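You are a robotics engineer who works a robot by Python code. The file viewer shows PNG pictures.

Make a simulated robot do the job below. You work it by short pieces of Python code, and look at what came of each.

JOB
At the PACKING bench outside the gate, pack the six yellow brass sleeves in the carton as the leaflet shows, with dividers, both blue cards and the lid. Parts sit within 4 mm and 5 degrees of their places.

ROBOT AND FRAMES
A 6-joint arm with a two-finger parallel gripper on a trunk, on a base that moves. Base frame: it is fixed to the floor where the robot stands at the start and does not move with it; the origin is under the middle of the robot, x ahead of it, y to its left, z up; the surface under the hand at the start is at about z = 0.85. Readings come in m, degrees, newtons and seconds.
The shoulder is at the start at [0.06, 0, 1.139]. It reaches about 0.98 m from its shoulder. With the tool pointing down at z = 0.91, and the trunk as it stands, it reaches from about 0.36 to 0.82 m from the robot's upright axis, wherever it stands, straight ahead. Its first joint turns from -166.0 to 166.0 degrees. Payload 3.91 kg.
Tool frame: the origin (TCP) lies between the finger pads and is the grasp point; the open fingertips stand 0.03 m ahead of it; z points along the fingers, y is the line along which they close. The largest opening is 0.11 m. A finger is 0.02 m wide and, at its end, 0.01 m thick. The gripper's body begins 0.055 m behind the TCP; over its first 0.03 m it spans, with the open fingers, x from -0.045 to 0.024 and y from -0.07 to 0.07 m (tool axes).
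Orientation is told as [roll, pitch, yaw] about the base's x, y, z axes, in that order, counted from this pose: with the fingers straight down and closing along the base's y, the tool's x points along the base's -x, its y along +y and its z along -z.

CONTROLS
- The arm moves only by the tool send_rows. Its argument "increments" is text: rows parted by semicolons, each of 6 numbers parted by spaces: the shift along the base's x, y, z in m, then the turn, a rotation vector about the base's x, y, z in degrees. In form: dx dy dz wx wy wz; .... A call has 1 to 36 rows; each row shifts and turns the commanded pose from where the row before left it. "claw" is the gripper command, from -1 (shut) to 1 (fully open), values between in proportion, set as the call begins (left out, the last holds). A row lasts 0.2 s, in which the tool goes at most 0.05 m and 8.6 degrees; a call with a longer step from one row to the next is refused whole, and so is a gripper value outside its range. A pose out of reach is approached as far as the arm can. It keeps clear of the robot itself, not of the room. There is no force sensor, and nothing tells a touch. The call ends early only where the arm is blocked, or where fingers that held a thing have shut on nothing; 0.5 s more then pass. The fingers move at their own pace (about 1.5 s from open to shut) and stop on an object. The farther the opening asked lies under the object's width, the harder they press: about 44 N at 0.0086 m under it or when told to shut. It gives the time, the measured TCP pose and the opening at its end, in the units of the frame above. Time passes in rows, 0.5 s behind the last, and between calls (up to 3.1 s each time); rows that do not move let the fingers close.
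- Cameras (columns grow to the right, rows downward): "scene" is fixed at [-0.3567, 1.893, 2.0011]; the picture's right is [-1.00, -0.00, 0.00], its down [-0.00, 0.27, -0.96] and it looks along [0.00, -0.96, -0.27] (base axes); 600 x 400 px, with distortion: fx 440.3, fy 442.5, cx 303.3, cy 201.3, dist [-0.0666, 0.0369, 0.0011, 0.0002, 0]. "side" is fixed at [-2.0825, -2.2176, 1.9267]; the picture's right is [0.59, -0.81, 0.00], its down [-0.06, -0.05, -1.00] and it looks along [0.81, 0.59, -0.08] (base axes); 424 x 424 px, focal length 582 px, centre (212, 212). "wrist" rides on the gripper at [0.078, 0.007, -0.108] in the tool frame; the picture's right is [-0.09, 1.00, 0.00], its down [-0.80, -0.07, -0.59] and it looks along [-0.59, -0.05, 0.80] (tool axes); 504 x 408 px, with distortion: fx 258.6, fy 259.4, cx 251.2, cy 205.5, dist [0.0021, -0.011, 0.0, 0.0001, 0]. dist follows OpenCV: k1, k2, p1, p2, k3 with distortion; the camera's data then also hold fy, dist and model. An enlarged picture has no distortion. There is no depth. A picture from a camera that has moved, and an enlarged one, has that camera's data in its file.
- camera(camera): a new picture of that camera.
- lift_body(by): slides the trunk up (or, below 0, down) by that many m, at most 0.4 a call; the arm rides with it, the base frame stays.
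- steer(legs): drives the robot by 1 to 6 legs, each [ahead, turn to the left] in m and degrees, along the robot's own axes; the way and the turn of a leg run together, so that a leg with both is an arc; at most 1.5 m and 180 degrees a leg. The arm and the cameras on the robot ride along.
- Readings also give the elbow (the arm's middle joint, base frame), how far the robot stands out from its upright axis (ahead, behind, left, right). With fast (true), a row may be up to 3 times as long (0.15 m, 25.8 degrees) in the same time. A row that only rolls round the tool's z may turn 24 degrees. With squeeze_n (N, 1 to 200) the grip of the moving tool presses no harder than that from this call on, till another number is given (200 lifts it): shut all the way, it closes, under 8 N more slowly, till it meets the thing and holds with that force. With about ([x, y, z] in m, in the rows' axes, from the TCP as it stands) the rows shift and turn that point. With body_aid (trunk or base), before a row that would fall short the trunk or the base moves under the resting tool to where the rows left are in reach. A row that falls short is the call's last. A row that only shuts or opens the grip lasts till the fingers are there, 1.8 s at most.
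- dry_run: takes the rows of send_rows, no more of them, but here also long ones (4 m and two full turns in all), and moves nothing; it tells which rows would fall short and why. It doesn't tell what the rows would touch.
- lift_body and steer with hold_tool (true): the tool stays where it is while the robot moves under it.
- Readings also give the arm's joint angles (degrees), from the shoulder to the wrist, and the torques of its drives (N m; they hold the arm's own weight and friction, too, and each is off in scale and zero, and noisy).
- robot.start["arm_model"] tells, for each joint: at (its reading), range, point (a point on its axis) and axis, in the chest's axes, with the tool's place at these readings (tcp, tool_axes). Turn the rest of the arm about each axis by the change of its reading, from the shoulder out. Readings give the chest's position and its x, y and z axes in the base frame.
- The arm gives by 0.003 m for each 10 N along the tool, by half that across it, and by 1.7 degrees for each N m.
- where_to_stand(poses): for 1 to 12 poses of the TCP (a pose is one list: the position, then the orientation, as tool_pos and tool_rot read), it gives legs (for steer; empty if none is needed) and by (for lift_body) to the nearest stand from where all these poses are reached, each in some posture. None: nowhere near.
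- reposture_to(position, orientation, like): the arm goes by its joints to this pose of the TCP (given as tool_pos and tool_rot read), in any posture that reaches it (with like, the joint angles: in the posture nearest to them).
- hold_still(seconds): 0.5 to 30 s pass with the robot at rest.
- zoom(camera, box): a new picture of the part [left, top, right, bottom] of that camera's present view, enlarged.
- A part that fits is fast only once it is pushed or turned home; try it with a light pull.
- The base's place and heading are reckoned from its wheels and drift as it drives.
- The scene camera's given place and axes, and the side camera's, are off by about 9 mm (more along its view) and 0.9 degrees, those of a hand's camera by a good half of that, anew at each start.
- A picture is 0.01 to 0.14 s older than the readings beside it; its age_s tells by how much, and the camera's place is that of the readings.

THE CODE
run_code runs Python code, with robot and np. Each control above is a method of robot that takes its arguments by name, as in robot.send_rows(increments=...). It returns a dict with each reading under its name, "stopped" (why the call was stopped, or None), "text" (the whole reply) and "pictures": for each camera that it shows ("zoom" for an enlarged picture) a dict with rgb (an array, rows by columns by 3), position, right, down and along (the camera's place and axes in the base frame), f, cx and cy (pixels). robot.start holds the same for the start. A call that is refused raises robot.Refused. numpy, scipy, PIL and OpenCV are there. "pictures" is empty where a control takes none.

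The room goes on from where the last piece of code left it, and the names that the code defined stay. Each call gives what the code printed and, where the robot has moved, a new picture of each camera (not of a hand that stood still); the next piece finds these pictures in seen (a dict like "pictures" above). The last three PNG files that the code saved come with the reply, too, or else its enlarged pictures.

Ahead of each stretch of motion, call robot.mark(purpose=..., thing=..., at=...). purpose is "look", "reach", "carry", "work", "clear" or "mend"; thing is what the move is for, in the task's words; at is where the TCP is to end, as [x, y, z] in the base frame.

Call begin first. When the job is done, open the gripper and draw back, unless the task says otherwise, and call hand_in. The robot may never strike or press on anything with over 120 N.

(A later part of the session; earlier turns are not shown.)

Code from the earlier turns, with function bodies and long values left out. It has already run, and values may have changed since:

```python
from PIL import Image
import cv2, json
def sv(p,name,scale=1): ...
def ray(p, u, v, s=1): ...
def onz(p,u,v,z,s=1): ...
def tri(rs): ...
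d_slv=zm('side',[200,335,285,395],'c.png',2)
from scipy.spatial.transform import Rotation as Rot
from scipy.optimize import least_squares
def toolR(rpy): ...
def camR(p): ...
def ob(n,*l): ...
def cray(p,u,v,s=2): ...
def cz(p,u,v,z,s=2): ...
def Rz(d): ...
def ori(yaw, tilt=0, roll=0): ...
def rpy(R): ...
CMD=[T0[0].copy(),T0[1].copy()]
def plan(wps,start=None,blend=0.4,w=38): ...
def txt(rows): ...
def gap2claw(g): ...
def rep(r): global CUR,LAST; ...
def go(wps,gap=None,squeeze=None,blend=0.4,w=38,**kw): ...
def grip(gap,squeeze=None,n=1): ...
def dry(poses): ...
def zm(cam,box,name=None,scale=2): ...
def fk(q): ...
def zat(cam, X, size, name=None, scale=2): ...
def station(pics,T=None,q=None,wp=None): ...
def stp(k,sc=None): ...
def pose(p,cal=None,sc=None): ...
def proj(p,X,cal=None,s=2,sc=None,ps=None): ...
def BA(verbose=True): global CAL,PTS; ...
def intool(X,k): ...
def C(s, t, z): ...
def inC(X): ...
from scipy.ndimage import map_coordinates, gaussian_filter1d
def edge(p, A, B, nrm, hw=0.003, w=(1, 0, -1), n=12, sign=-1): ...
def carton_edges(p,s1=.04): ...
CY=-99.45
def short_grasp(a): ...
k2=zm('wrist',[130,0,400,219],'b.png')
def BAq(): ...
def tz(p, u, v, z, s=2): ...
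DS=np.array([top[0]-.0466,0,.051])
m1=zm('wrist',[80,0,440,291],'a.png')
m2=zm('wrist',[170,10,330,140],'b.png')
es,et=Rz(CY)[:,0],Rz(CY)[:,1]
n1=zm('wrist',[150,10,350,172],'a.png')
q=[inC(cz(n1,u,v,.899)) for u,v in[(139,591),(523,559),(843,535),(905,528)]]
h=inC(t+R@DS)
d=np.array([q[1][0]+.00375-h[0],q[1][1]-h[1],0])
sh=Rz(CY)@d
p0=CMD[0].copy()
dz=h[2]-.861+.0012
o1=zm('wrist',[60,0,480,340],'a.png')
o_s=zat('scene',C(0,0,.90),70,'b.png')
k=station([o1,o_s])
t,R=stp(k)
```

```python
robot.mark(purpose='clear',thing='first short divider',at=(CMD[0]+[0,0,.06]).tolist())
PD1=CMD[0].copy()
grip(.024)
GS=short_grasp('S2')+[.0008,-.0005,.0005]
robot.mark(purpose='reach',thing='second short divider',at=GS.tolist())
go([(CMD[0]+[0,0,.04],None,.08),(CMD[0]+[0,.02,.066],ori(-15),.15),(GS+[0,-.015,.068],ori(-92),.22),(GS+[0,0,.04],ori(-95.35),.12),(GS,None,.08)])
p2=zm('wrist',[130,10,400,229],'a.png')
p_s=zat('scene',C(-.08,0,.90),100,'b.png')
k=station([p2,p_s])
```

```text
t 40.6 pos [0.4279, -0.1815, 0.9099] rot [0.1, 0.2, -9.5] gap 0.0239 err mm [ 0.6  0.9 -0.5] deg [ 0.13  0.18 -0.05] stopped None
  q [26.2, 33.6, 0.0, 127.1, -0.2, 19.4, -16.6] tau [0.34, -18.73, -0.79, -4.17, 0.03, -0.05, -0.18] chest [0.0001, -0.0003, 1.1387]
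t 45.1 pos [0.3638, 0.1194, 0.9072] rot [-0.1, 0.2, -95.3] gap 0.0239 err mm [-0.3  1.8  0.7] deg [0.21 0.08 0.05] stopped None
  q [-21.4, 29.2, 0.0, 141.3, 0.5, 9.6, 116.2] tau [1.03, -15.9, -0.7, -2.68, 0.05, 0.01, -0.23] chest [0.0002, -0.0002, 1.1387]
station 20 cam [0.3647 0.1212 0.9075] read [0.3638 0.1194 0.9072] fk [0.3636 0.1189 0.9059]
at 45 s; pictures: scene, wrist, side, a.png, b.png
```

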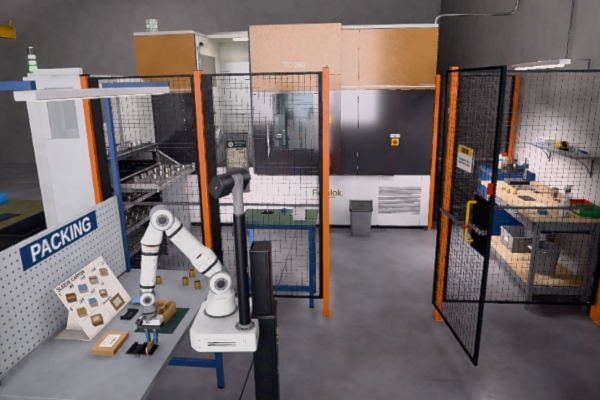

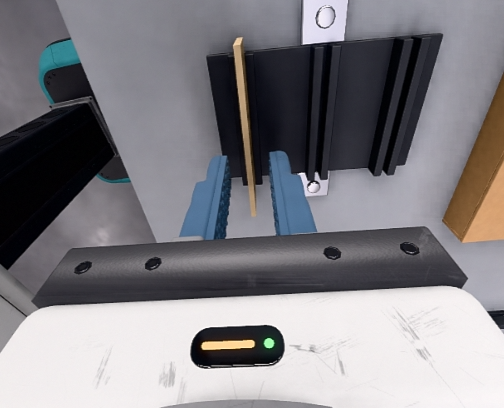

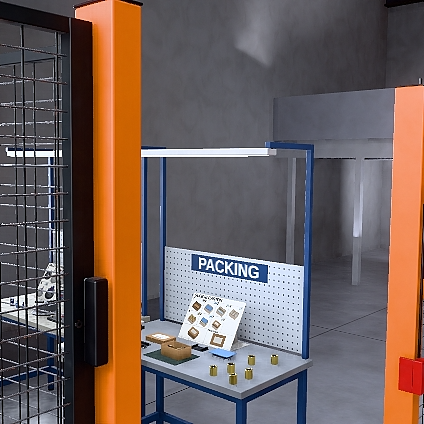

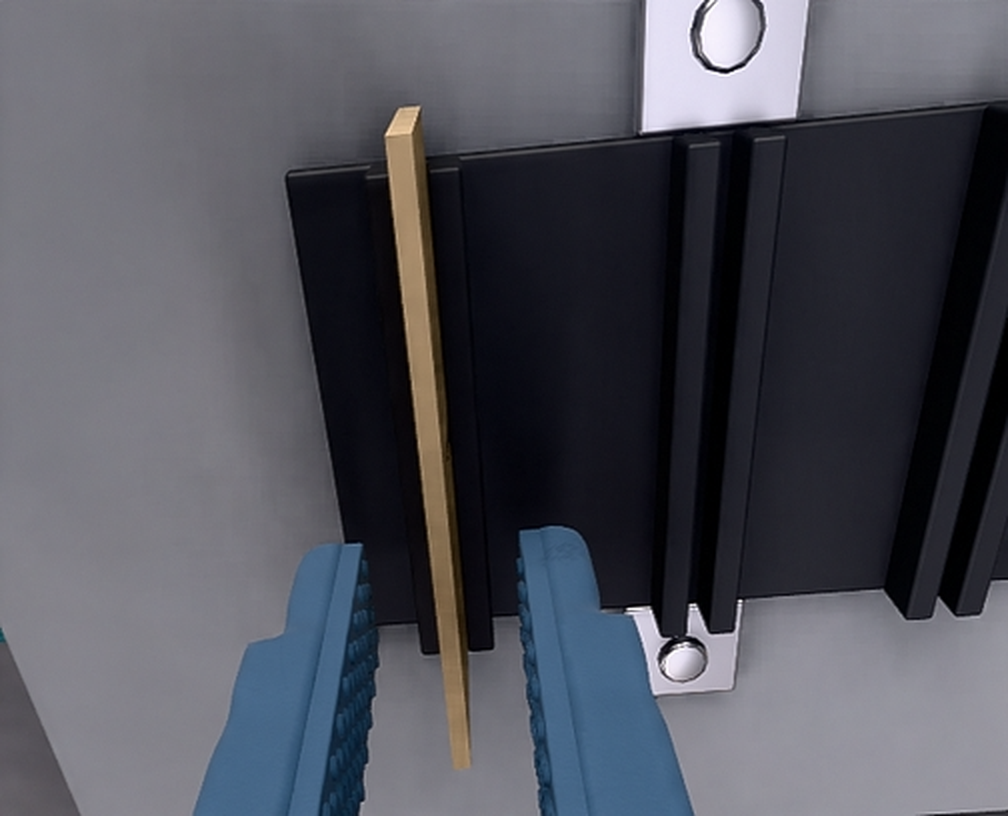

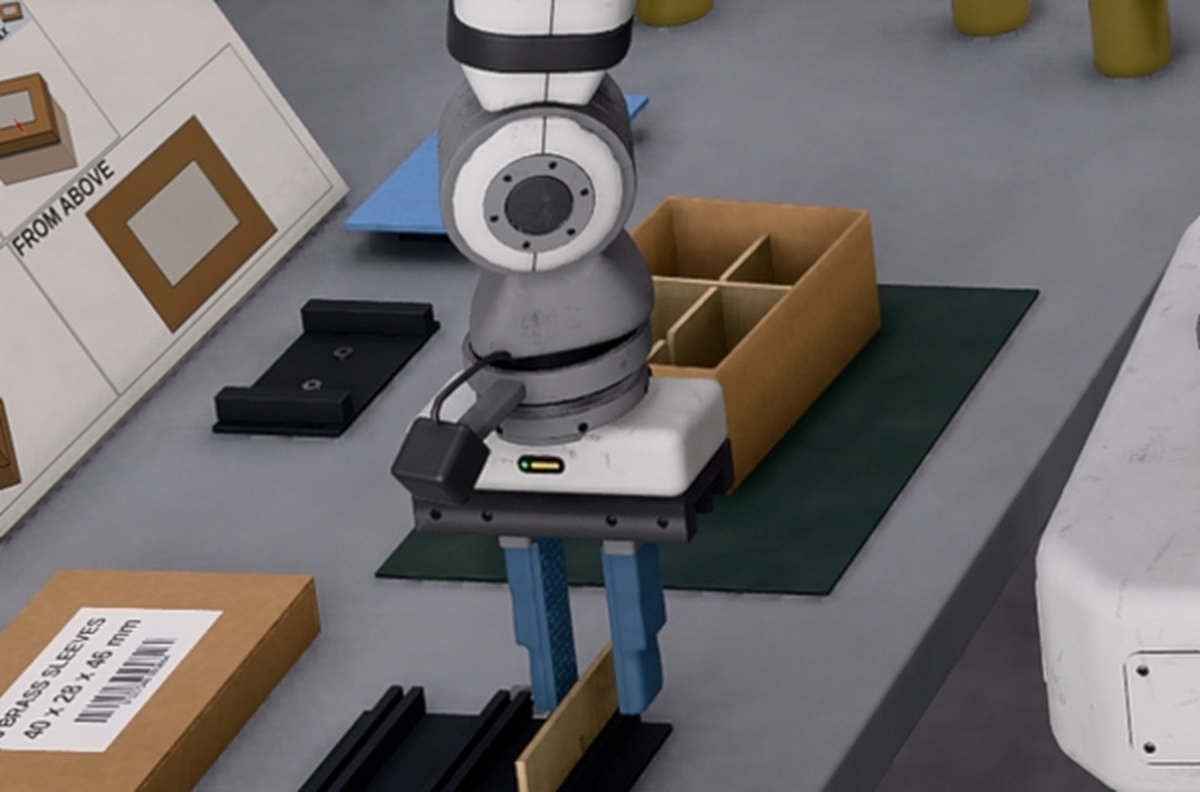

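```python
for z in(.013,.014,.015):
    a,b=tz(p2,398,135,z),tz(p2,461,768,z); print(z,a,b,np.linalg.norm(a-b))
print('first',np.linalg.norm(tz(k2,400,168,.0128)-tz(k2,463,809,.0128)))
grip(0,squeeze=30)
DS=np.array([tz(p2,398,135,.0143)[0]-.0466,0,.0523])
Rk=ori(CY+90)
pre=C(-.0249,-.0004,.921)-Rk@DS-[.0009,.0011,-.0004]
robot.mark(purpose='carry',thing='second short divider',at=(pre-[0,0,.06]).tolist())
go([(CMD[0]+[0,0,.03],None,.07),(CMD[0]+[0,-.005,.055],None,.12),(CMD[0]+[.012,-.05,.085],ori(-80),.18),(pre+[0,.02,.014],ori(CY+86),.2),(pre,Rk,.06)])
q1=zm('wrist',[60,0,400,275],'a.png')
q2=zm('wrist',[150,10,330,156],'b.png')
station([q1,q2])
```

```text
0.013 [0.0673 0.0006 0.013 ] [-0.0247  0.0004  0.013 ] 0.09201949004684903
0.014 [0.0672 0.0006 0.014 ] [-0.0255  0.0004  0.014 ] 0.09274909438922932
0.015 [0.0671 0.0005 0.015 ] [-0.0263  0.0003  0.015 ] 0.09347869873160958
first 0.09319558485716282
t 46.3 pos [0.364, 0.1193, 0.9075] rot [-0.1, 0.2, -95.3] gap 0.0017 err mm [-0.1  1.7  1. ] deg [0.21 0.08 0.05] stopped None
  q [-21.4, 29.1, 0.0, 141.2, 0.5, 9.7, 116.2] tau [0.46, -15.71, -0.83, -2.81, 0.01, -0.05, -0.17] chest [0.0001, -0.0003, 1.1387]
t 50.5 pos [0.4358, -0.1335, 0.9746] rot [-0.3, 0.2, -9.6] gap 0.0017 err mm [1.1 1.  0.9] deg [-0.26  0.25 -0.15] stopped None
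  q [19.5, 23.8, 0.0, 128.9, -0.5, 27.5, -9.5] tau [0.09, -16.32, -0.77, -5.25, -0.07, -0.09, -0.14] chest [0.0001, -0.0005, 1.1387]
station 21 cam [ 0.4358 -0.133   0.9755] read [ 0.4358 -0.1335  0.9746] fk [ 0.4354 -0.1342  0.9732]
at 50 s; pictures: scene, wrist, side, a.png, b.png
```

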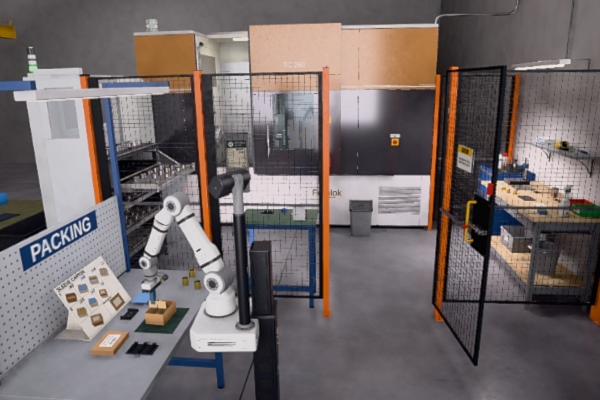

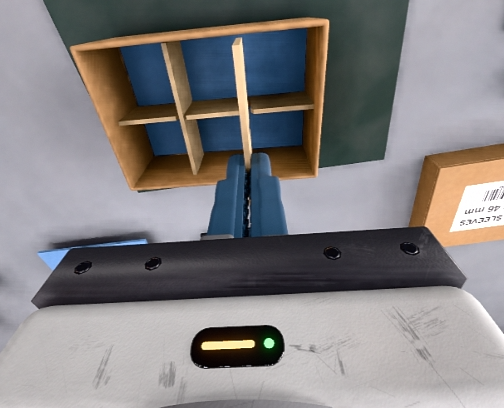

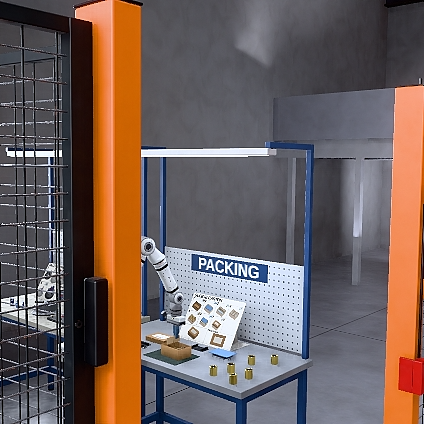

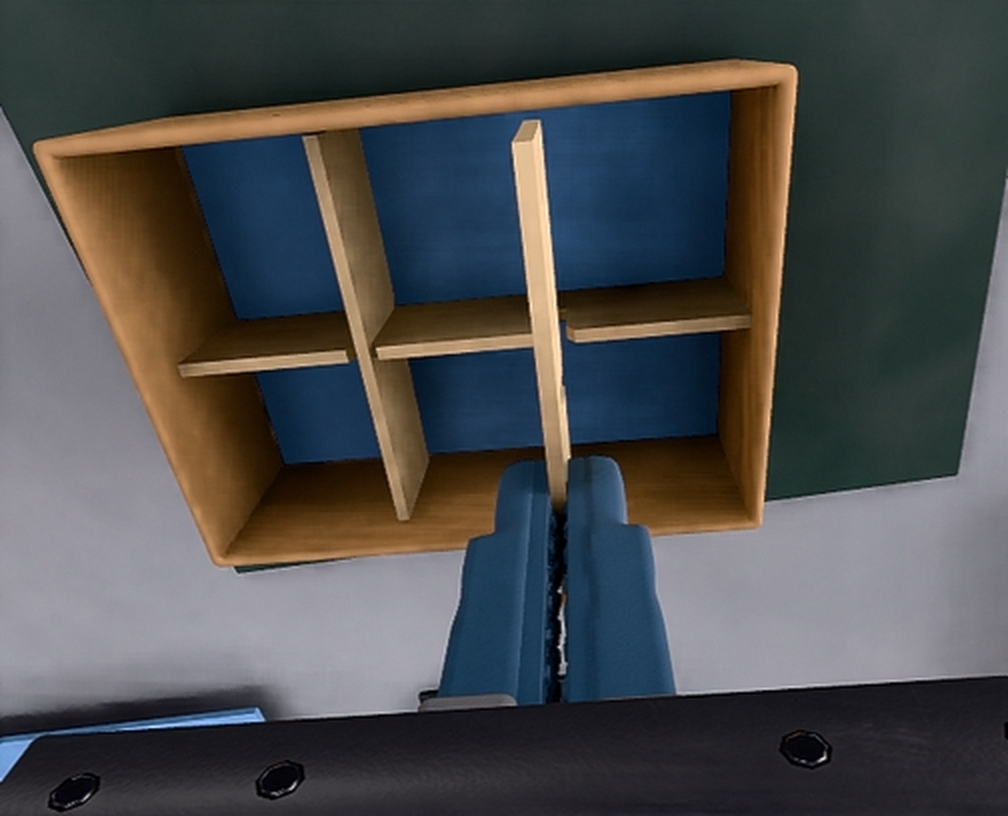

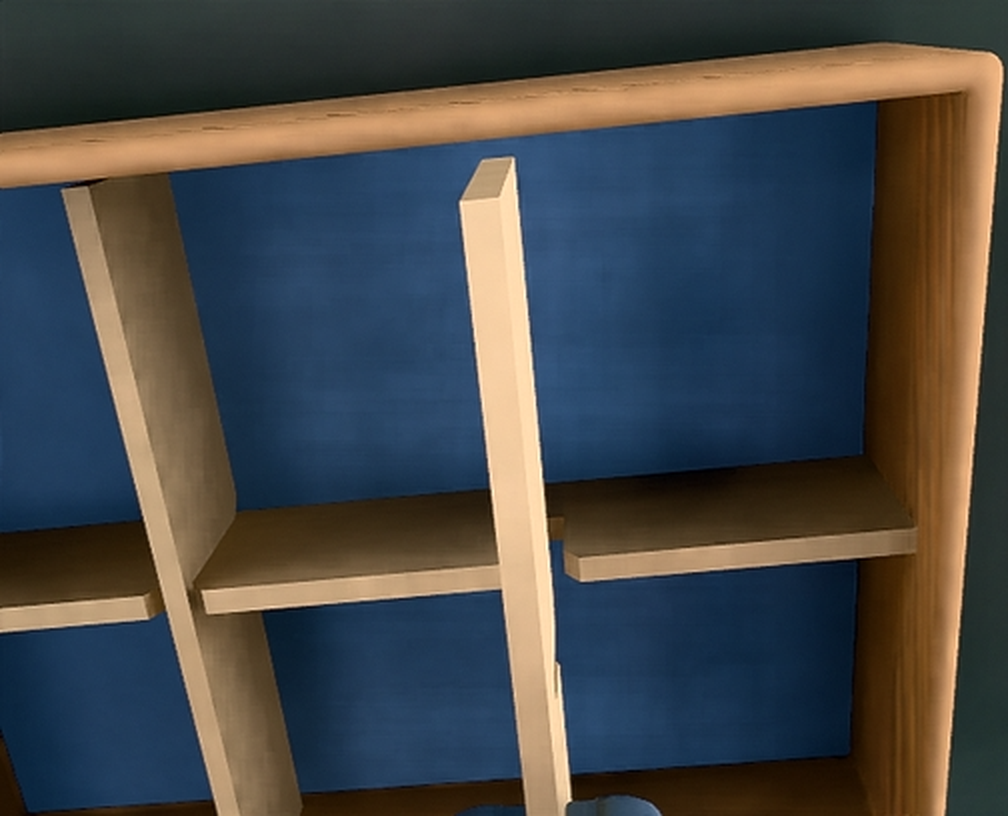

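```python
ob('mat_fm',(q1,236,574));ob('mat_fp',(q1,958,474)); BAq()
q=[inC(cz(q2,u,v,.899)) for u,v in[(145,607),(205,602),(580,570),(915,540)]]; print(np.round(np.array(q)*1e3,1))
DS[2]=.0526; DS[0]=tz(q2,498,158,DS[2])[0]-.0466
t,R=stp(21); h=inC(t+R@DS); print(DS,h,rpy(R))
print('near inner t',np.round(inC(edge(q2,C(-.05,-.0474,.9115),C(.0,-.0474,.9115),et,hw=.0012))[:,1]*1e3,1))
d=np.array([q[2][0]+.00375-h[0],q[2][1]-h[1],0]); print(d)
assert np.abs(d).max()<.003
sh=Rz(CY)@d; p0=CMD[0].copy()
go([(p0+sh-[0,0,.005],None,.025),(p0+sh-[0,0,h[2]-.902],None,.03)])
r1=zm('wrist',[150,10,350,172],'a.png'); k=station([r1])
```

```text
cost 81.6539369690052 626 237
wrist [ 0.0001  0.0022 -0.0041] [-0.5232  0.1824 -0.0934]
wrist sd [0.0001 0.0003 0.0005] [0.0706 0.0444 0.0416]
out lid_fp scene 7 [-0.0344 -2.6734]
out tab_b wrist 8 [-2.3134 -0.1388]
lid_fp centre [0.5739 0.1017 0.8763] L 0.1575 W 0.1093 yaw -93.61
[[ 27.3  -0.4 899. ]
 [ 19.4  -0.4 899. ]
 [-29.3  -0.2 899. ]
 [-71.7  -0.3 899. ]]
[0.0205 0.     0.0526] [-0.0249  0.0001  0.9207] [-0.2095  0.1829 -9.6092]
near inner t [-47.6 -47.6 -47.6 -47.6 -47.7 -47.7 -47.7 -47.7 -47.7 -47.7 -47.7 -47.8]
[-0.0007 -0.0003  0.    ]
t 52.0 pos [0.4351, -0.1331, 0.955] rot [-0.3, 0.2, -9.7] gap 0.0017 err mm [ 0.6  0.6 -0. ] deg [-0.26  0.25 -0.25] stopped None
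  q [19.4, 26.3, 0.0, 129.3, -0.6, 24.5, -9.2] tau [0.64, -16.44, -0.9, -4.96, 0.0, -0.06, -0.21] chest [0.0003, -0.0003, 1.1387]
station 22 cam [ 0.4356 -0.1337  0.9552] read [ 0.4351 -0.1331  0.955 ] fk [ 0.4351 -0.1334  0.9544]
at 52 s; pictures: scene, wrist, side, a.png
```

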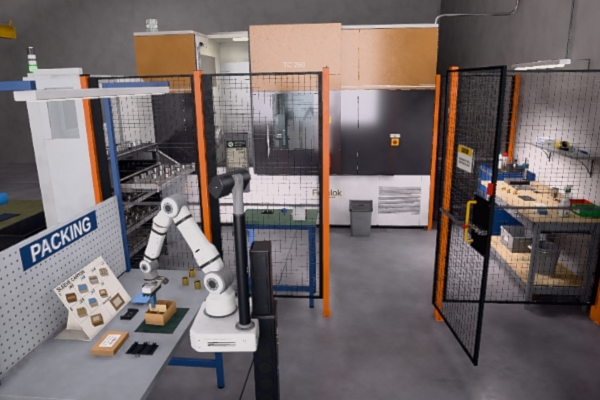

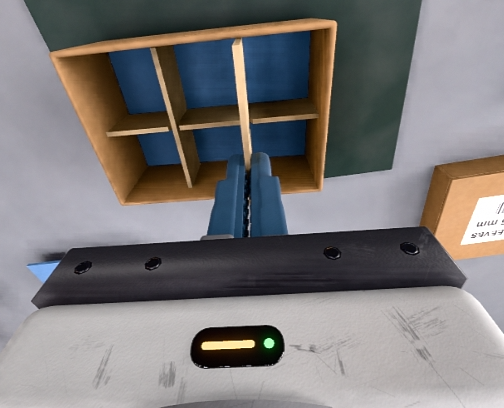

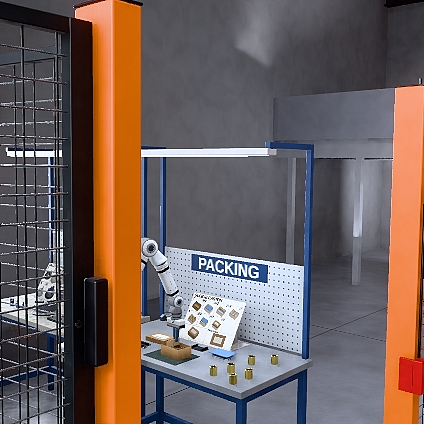

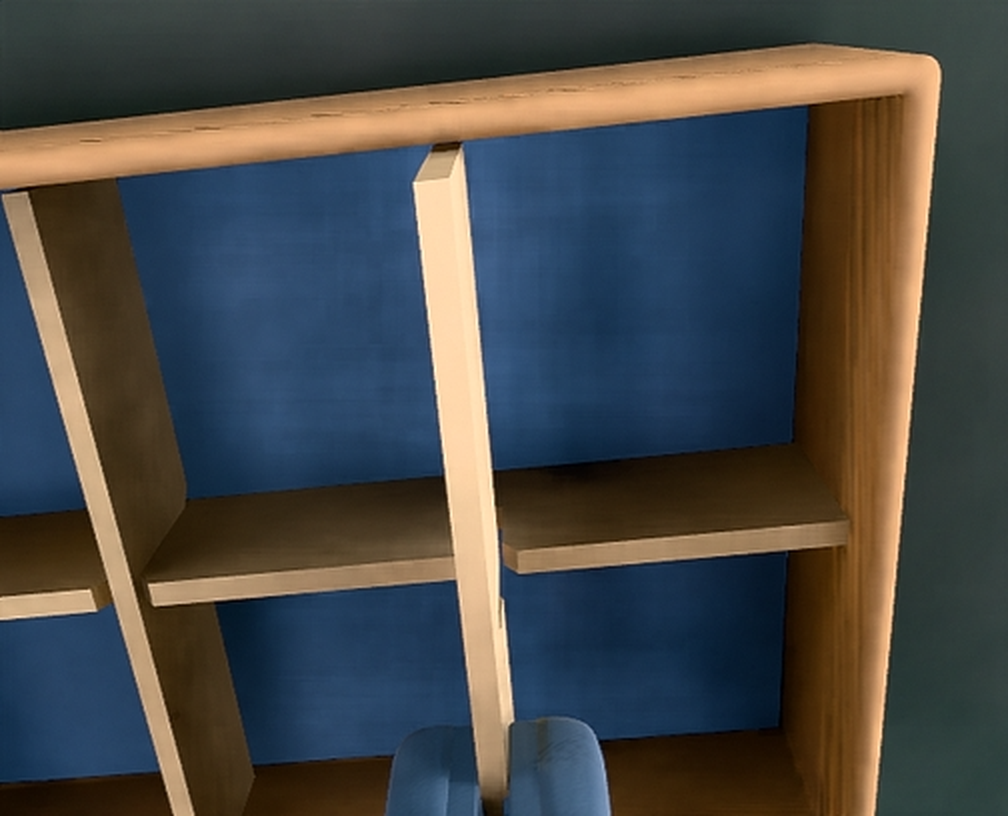

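```python
q=inC(cz(r1,518,560,.899)); t,R=stp(22); h=inC(t+R@DS)
d=np.array([q[0]+.00375-h[0],q[1]-h[1],0]); print(d,h)
sh=Rz(CY)@d; p0=CMD[0].copy()
dz=h[2]-.861+.0014
go([(p0+sh-[0,0,.003],None,.015),(p0+sh-[0,0,.012],None,.02),(p0+sh-[0,0,dz-.005],None,.04),(p0+sh-[0,0,dz],None,.02)])
s1=zm('wrist',[0,0,400,324],'a.png'); s_s=zat('scene',C(0,0,.90),70,'b.png'); k=station([s1,s_s])
t,R=stp(k); print(np.round(inC(t+R@DS)*1e3,1))
for n in('sA','sB','sC','sE','sF'): print(n,PTS[n])
print(cz(d_slv,332,517,PTS['sA'][2]))
```

```text
[-0.0001  0.      0.    ] [-0.0246 -0.0007  0.9023]
t 54.2 pos [0.4343, -0.1333, 0.9129] rot [-0.3, 0.2, -9.7] gap 0.0017 err mm [-0.2  0.3  0.6] deg [-0.26  0.25 -0.25] stopped None
  q [19.4, 32.3, 0.0, 129.4, -0.8, 18.5, -9.0] tau [0.4, -16.69, -0.84, -3.55, -0.06, -0.11, -0.15] chest [-0.0001, -0.0002, 1.1388]
station 23 cam [ 0.4343 -0.1326  0.9134] read [ 0.4343 -0.1333  0.9129] fk [ 0.4342 -0.1331  0.9124]
[-24.9  -1.8 860.4]
sA [ 0.2976 -0.498   0.8956]
sB [ 0.384  -0.5494  0.8956]
sC [ 0.3721 -0.6662  0.8956]
sE [ 0.5567 -0.5657  0.8956]
sF [ 0.6419 -0.661   0.8957]
[ 0.2659 -0.6433  0.8956]
at 54 s; pictures: scene, wrist, side, a.png, b.png
```

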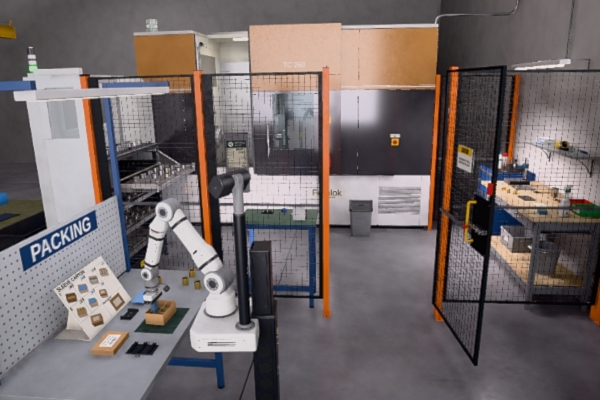

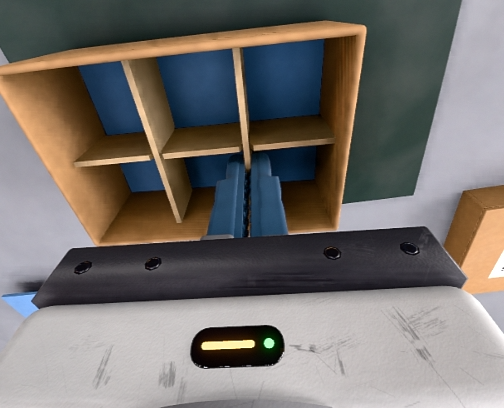

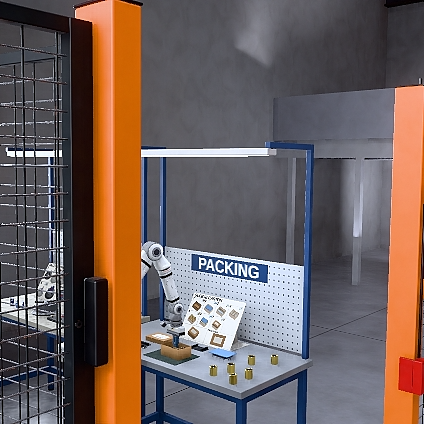

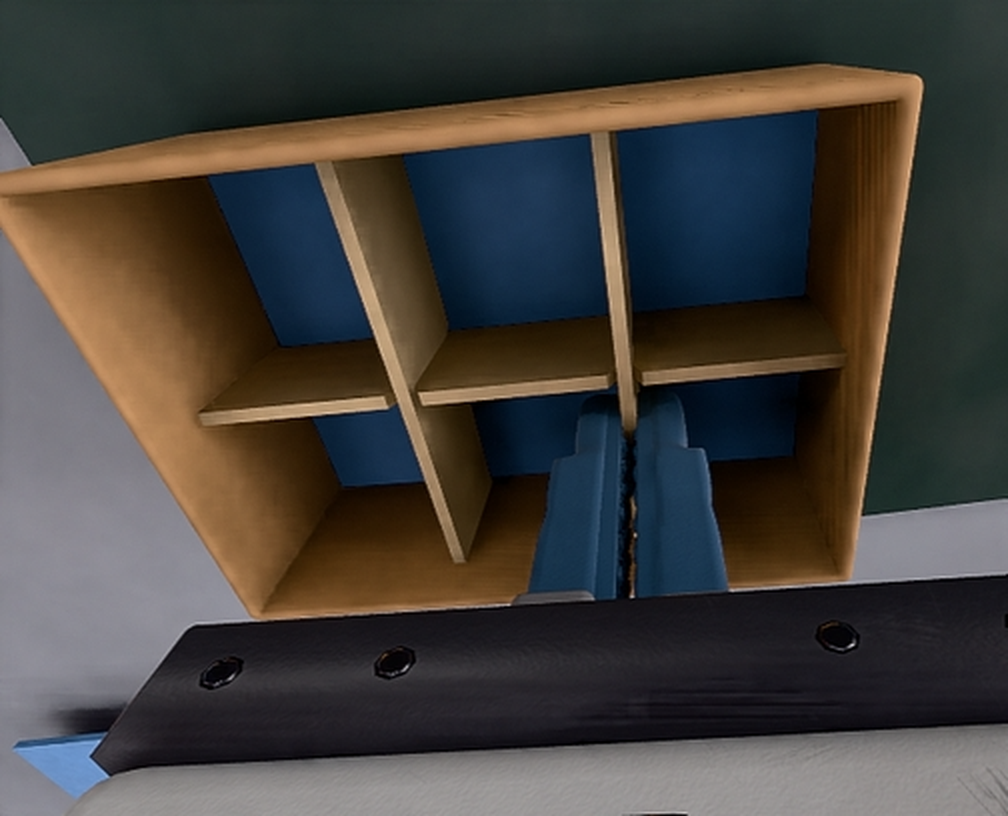

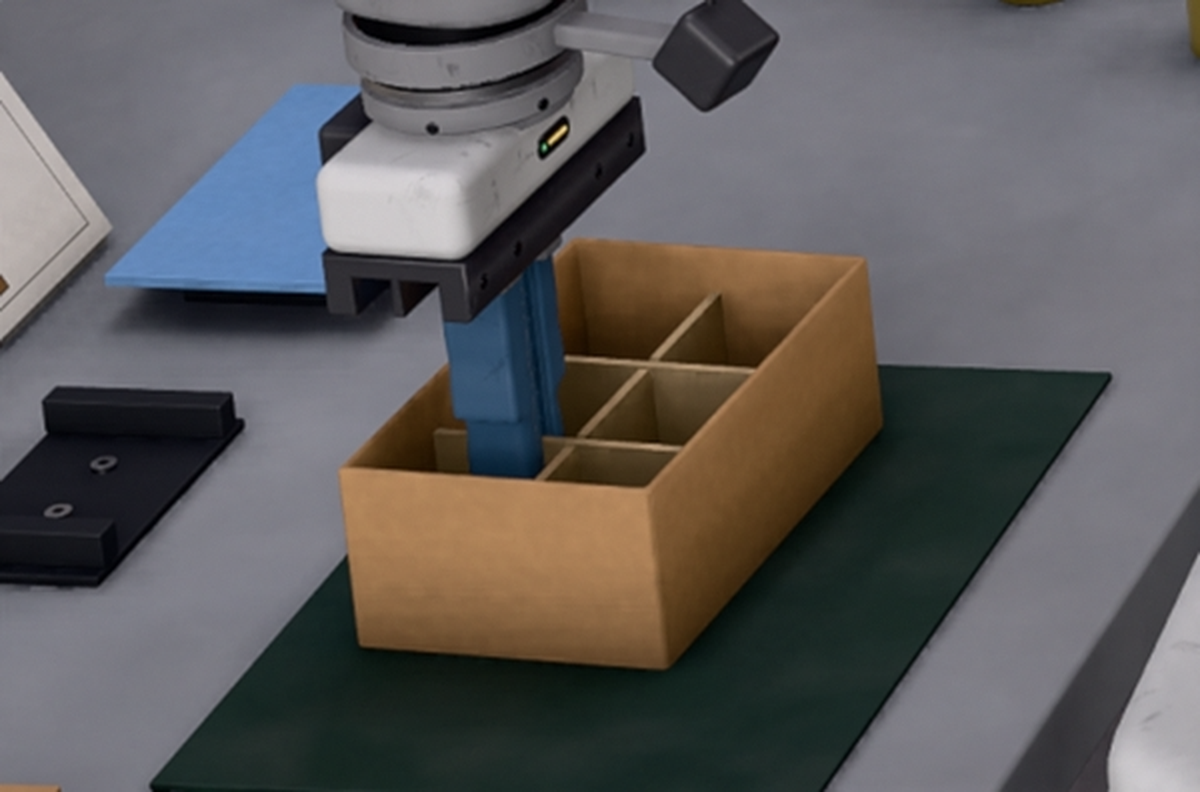

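```python
robot.mark(purpose='clear',thing='second short divider',at=(CMD[0]+[0,0,.06]).tolist())
grip(.024)
t1=zm('wrist',[0,0,400,324]); station([t1])
SL={n:PTS['s'+n].copy() for n in 'ABCEF'}; SL['D']=cz(d_slv,332,517,PTS['sA'][2])
G=np.r_[SL['A'][:2]-[.0007,.0007],.896-.007+.03+.0006]
robot.mark(purpose='reach',thing='brass sleeve 1',at=G.tolist())
go([(CMD[0]+[0,0,.035],None,.09),(CMD[0]+[-.005,-.02,.058],None,.15),(G+[.006,.015,.05],ori(-42),.24),(G+[0,0,.025],ori(-45),.12),(G,None,.06)],gap=.056)
u1=zm('wrist',[150,70,350,232],'a.png'); u_d=zat('side',SL['A'],30,'b.png'); station([u1,u_d])
```

```text
t 55.0 pos [0.4342, -0.1332, 0.9133] rot [-0.3, 0.2, -9.7] gap 0.024 err mm [-0.3  0.4  1. ] deg [-0.26  0.25 -0.25] stopped None
  q [19.4, 32.4, 0.0, 129.4, -0.8, 18.3, -9.0] tau [0.61, -18.08, -0.85, -4.02, 0.0, -0.03, -0.21] chest [0.0002, -0.0003, 1.1387]
station 24 cam [ 0.434  -0.1335  0.9116] read [ 0.4342 -0.1332  0.9133] fk [ 0.4345 -0.1332  0.9117]
t 58.5 pos [0.2974, -0.498, 0.9189] rot [-0.1, -0.1, -44.7] gap 0.0561 err mm [ 0.5  0.7 -0.7] deg [-0.14 -0.    0.3 ] stopped None
  q [64.5, 43.7, 0.0, 100.6, -0.1, 35.6, -19.7] tau [0.74, -23.0, -0.55, -6.3, 0.03, -0.12, -0.22] chest [0.0001, -0.0004, 1.1387]
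station 25 cam [ 0.2967 -0.4967  0.9198] read [ 0.2974 -0.498   0.9189] fk [ 0.2968 -0.4974  0.9186]
at 59 s; pictures: scene, wrist, side, a.png, b.png
```

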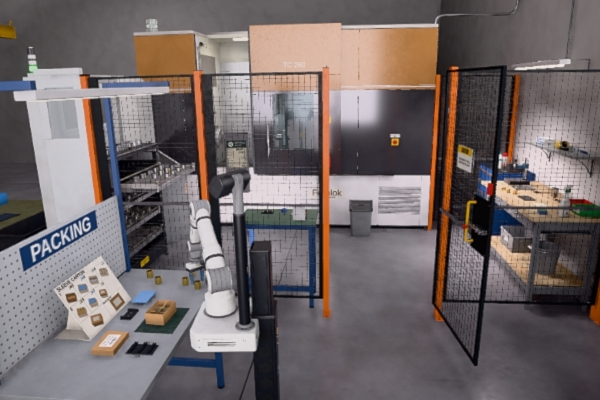

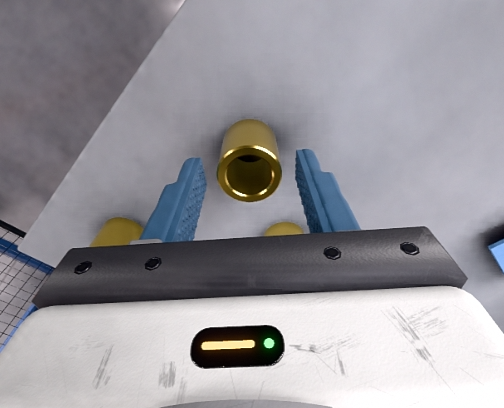

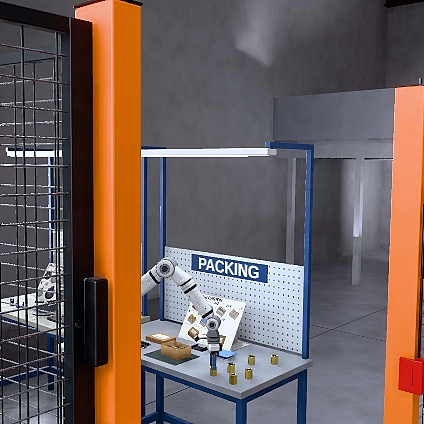

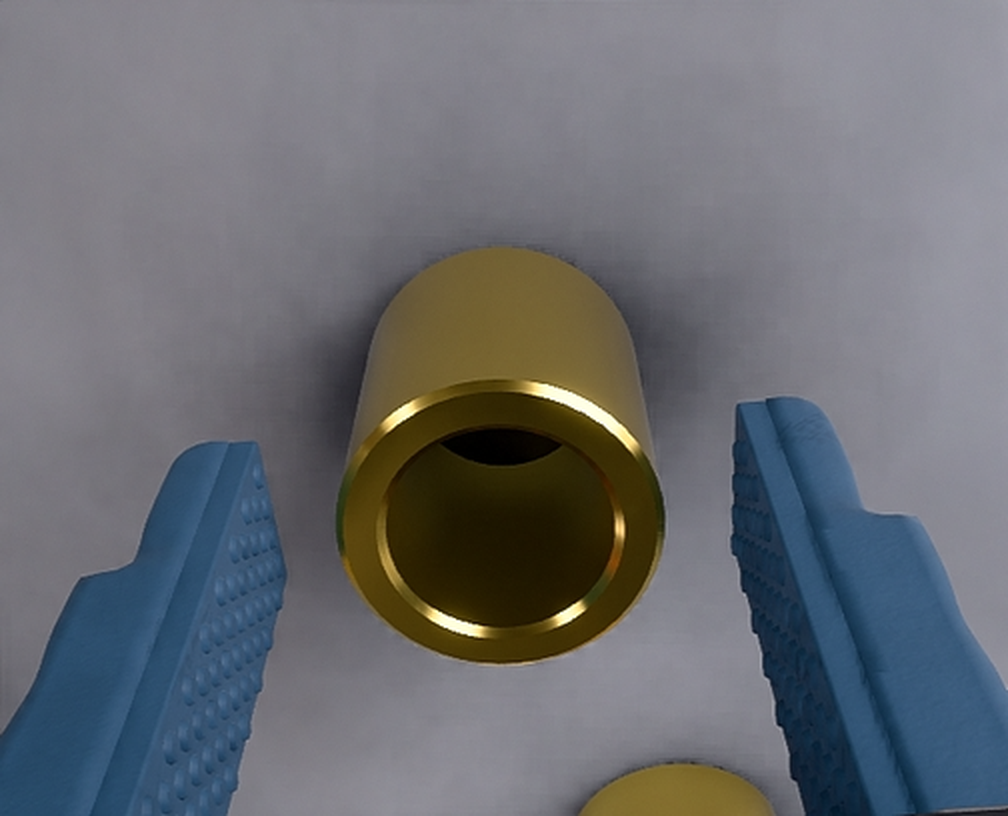

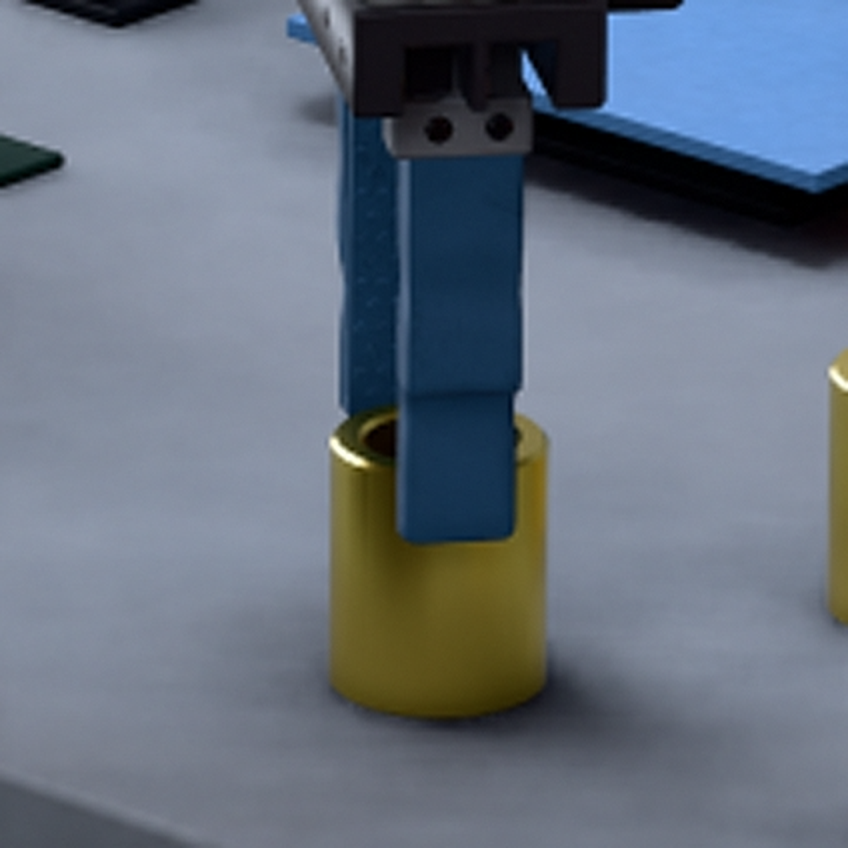

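```python
def tproj(p,X,s=2):
    t,R=stp(p['st']); return proj(p,t+np.asarray(X)@R.T,s=s)
TH=np.linspace(0,2*np.pi,180,endpoint=False)
def slv_rings(c,tilt):
    # c: centre of the top face in the tool frame; tilt: turn of its axis about the tool's y
    M=Rot.from_euler('y',tilt,degrees=True).as_matrix()
    return [np.array(c)+np.c_[r*np.cos(TH),r*np.sin(TH),np.full_like(TH,z)]@M.T for r,z in((.019,0),(.02,.001),(.02,.045),(.014,.001))]
def slv_hull(p,c,tilt):
    uv=np.concatenate([tproj(p,r,s=1) for r in slv_rings(c,tilt)[:3]]).astype(np.float32)
    return cv2.convexHull(uv)
def slv_fit(p,c0,tilt=0,name=None,free=(0,1,2),held=False):
    im=np.asarray(p['rgb'],float); f=((im[...,0]+im[...,1])/2-im[...,2])/(im.sum(2)+30); x=np.r_[c0,tilt*1e-3]; x0=x.copy(); free=list(free)
    for hw in(14,6,3):
        H=slv_hull(p,x[:3],x[3]*1e3)[:,0].astype(float); H=np.r_[H,H[:1]]; L=np.r_[0,np.cumsum(np.linalg.norm(np.diff(H,axis=0),axis=1))]
        s=np.linspace(0,L[-1],90,endpoint=False); P=np.c_[np.interp(s,L,H[:,0]),np.interp(s,L,H[:,1])]
        T=np.roll(P,-1,0)-np.roll(P,1,0); N=np.c_[T[:,1],-T[:,0]]; N/=np.linalg.norm(N,axis=1)[:,None]; N*=np.sign(((P-P.mean(0))*N).sum(1))[:,None]
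        d=np.arange(-hw,hw+.01,.2); E=[]
        for a,n in zip(P,N):
            q=a+d[:,None]*n; g=-gaussian_filter1d(map_coordinates(f,[q[:,1],q[:,0]],order=1),3,order=1); E.append(q[np.argmax(g)])
        def res(y):
            z=x.copy(); z[free]=y; h=slv_hull(p,z[:3],z[3]*1e3)
            return np.r_[[cv2.pointPolygonTest(h,(float(e[0]),float(e[1])),True) for e in E],(z[2]-x0[2])/.0004]
        def jac(y): return np.stack([(res(y+e*1e-4)-res(y-e*1e-4))/2e-4 for e in np.eye(len(y))],1)
        r=least_squares(res,x[free],jac=jac,loss='cauchy',f_scale=max(hw/4,.7),x_scale=1e-3,max_nfev=20); x[free]=r.x
    if name: overlay(p,[tproj(p,r) for r in slv_rings(x[:3],x[3]*1e3)],name)
    print('sleeve in tool mm',np.round(x[:3]*1e3,1),'tilt %.1f'%(x[3]*1e3),'median res px %.2f'%np.median(np.abs(r.fun)))
    return x[:3],x[3]*1e3
def overlay(p,curves,name):
    im=np.array(Image.fromarray(p['rgb']).resize((p['rgb'].shape[1]*2,p['rgb'].shape[0]*2),Image.LANCZOS))
    for c in curves:
        for q in c[::2]: cv2.circle(im,(int(round(q[0])),int(round(q[1]))),1,(255,0,0),-1)
    Image.fromarray(im).save(name)
c,_=slv_fit(u1,[0,0,.023],name='a.png')
print(stp(25)[0]+stp(25)[1]@c-SL['A'])
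if abs(c[1])<.0015:
    grip(0,squeeze=40)
    u2=zm('wrist',[150,70,350,232]); station([u2]); cA,_=slv_fit(u2,c,name='b.png')
```

```text
sleeve in tool mm [-2.3 -0.4 24.4] tilt 0.0 median res px 0.30
[ 0.0007 -0.0013 -0.0008]
t 59.5 pos [0.2974, -0.4976, 0.9189] rot [-0.2, -0.2, -45.2] gap 0.0387 err mm [ 0.5  1.1 -0.7] deg [-0.28  0.   -0.2 ] stopped None
  q [64.5, 43.6, 0.0, 100.7, -0.1, 35.5, -19.3] tau [0.58, -21.99, -0.78, -6.2, 0.14, 0.05, -0.26] chest [0.0, -0.0004, 1.1387]
station 26 cam [ 0.2965 -0.4976  0.9206] read [ 0.2974 -0.4976  0.9189] fk [ 0.2968 -0.4974  0.9191]
sleeve in tool mm [-2.2 -0.1 24.4] tilt 0.0 median res px 0.37
at 60 s; pictures: scene, wrist, side, a.png, b.png
```

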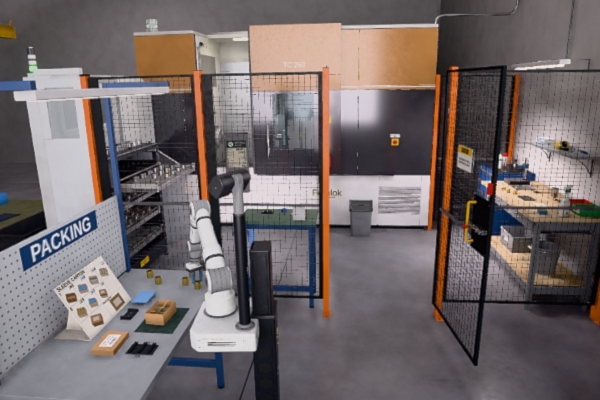

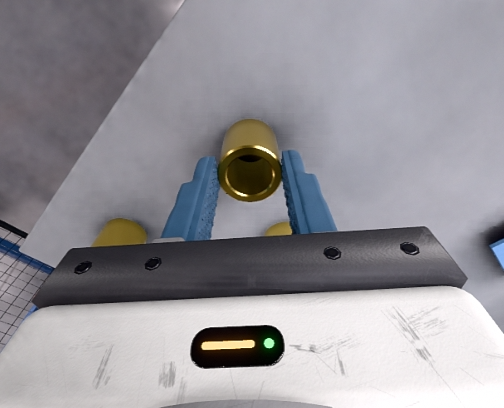

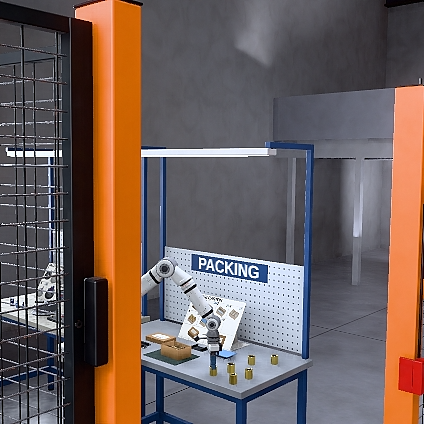

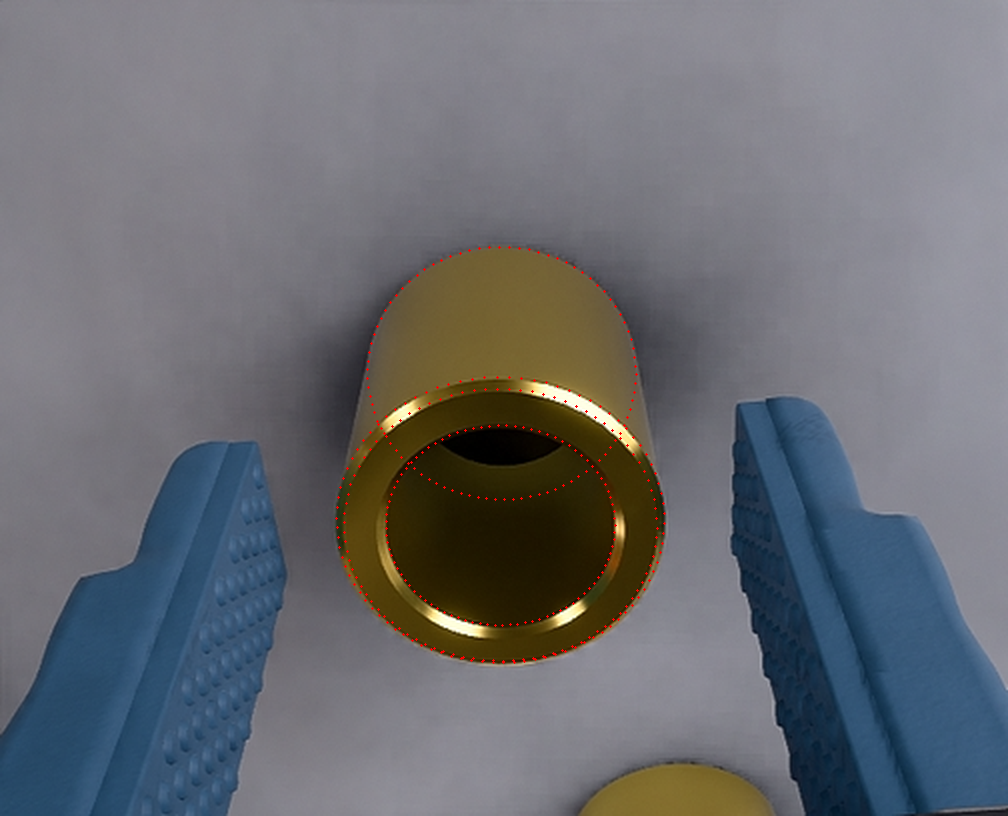

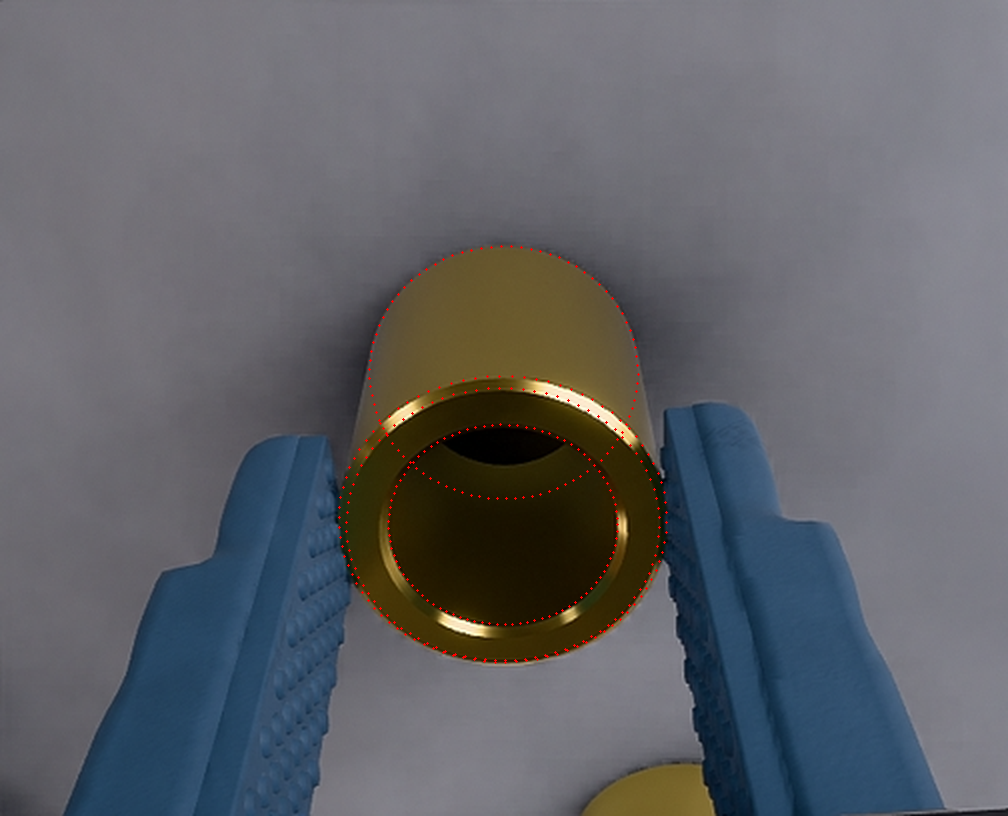

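```python
CC=C(0,-.0008,0); CY=-99.6
def cell(i,j): return np.array([(-.0487,-.0005,.0485)[i],(-.0245,.0245)[j]])
def carton_fit(p,update=True,name=None):
    # carton pose from its outer rim against the mat and the near inner rim against the card
    global CC,CY
    es,et=Rz(CY)[:,0],Rz(CY)[:,1]; z=.9115; rows=[];rhs=[]
    t,_=pose(p); cam=inC(t)
    segs=[((.0752,-.042),(.0752,.042),0,1),((-.0752,-.042),(-.0752,.042),0,-1),((-.066,.0507),(.066,.0507),1,1),((-.066,-.0507),(.066,-.0507),1,-1)]
    for a,b,ax,sg in segs:
        a=np.array(a);b=np.array(b); n=(es,et)[ax]*sg
        if cam[ax]*sg>abs(a[ax]):   # outer face seen: use its foot on the mat
            zz=.8535
        else: zz=z+.0004*min(1,abs(cam[ax]-a[ax])/.1)
        E=edge(p,C(*a,zz),C(*b,zz),n,hw=.004,n=20)
        for e in (inC(E) if len(E) else []):
            rows.append([1,0,-e[1]] if ax==0 else [0,1,e[0]]); rhs.append(e[ax]-a[ax])
    A=np.array(rows);y=np.array(rhs)
    r=least_squares(lambda x:A@x-y,np.zeros(3),loss='cauchy',f_scale=.0004)
    print('carton shift mm',np.round(r.x[:2]*1e3,2),'turn %.2f'%np.degrees(r.x[2]),'inliers',int((np.abs(r.fun)<.0005).sum()),'of',len(y))
    if update: CC=C(r.x[0],r.x[1],0); CY+=np.degrees(r.x[2])
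def line(a,b,n=80): return np.linspace(a,b,n)
def show_cells(p,extra,name):
    cs=[line(C(-.071,0,.899),C(.071,0,.899))]+[line(C(s,-.046,.899),C(s,.046,.899)) for s in(-.0251,.0237)]
    cs+=[line(C(a*.0752,-.0507,.9115),C(a*.0752,.0507,.9115)) for a in(-1,1)]+[line(C(-.0752,a*.0507,.9115),C(.0752,a*.0507,.9115)) for a in(-1,1)]
    overlay(p,[proj(p,c) for c in cs]+extra,name)
BIAS=np.array([.0006,-.0003,-.001])
def carry_sleeve(n,c,ce,zfin):
    global Rk,BOT,v1,v2
    Rk=ori(CY+90); BOT=c+[0,0,.046]
    pre=C(*ce,.920)-Rk@BOT-BIAS; p0=CMD[0].copy(); d=(pre-p0)*[1,1,0]; d/=np.linalg.norm(d)
    robot.mark(purpose='carry',thing='brass sleeve %d'%n,at=[pre[0],pre[1],zfin])
    go([(p0+[0,0,.02],None,.08),(p0+d*.012+[0,0,.062],None,.15),(p0+d*.07+[0,0,.085],None,.2),(pre-d*.025+[0,0,.014],Rk,.22),(pre,Rk,.07)])
    v1=zm('wrist',[40,0,460,340]); v2=zm('wrist',[150,70,350,232]); k=station([v1,v2])
    carton_fit(v1); t,R=stp(k); print('bottom - cell mm',np.round((inC(t+R@BOT)-np.r_[ce,0])*1e3,1))
    show_cells(v1,[],'a.png'); overlay(v2,[tproj(v2,r) for r in slv_rings(c,0)],'b.png')
carry_sleeve(1,cA,cell(1,1),.9314)
```

```text
t 62.9 pos [0.4314, -0.1565, 0.9905] rot [-0.1, 0.1, -9.5] gap 0.0387 err mm [-0.8  0.8 -0.9] deg [-0.08  0.12  0.1 ] stopped None
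  q [22.9, 22.0, 0.0, 127.8, 0.0, 30.3, -13.3] tau [1.09, -17.19, -0.67, -6.14, 0.11, 0.0, -0.24] chest [0.0004, -0.0003, 1.1387]
station 27 cam [ 0.4325 -0.1571  0.9894] read [ 0.4314 -0.1565  0.9905] fk [ 0.4315 -0.1573  0.9899]
carton shift mm [ 0.35 -0.69] turn 0.42 inliers 63 of 80
bottom - cell mm [ -0.7  -0.5 919.5]
at 63 s; pictures: scene, wrist, side, a.png, b.png
```

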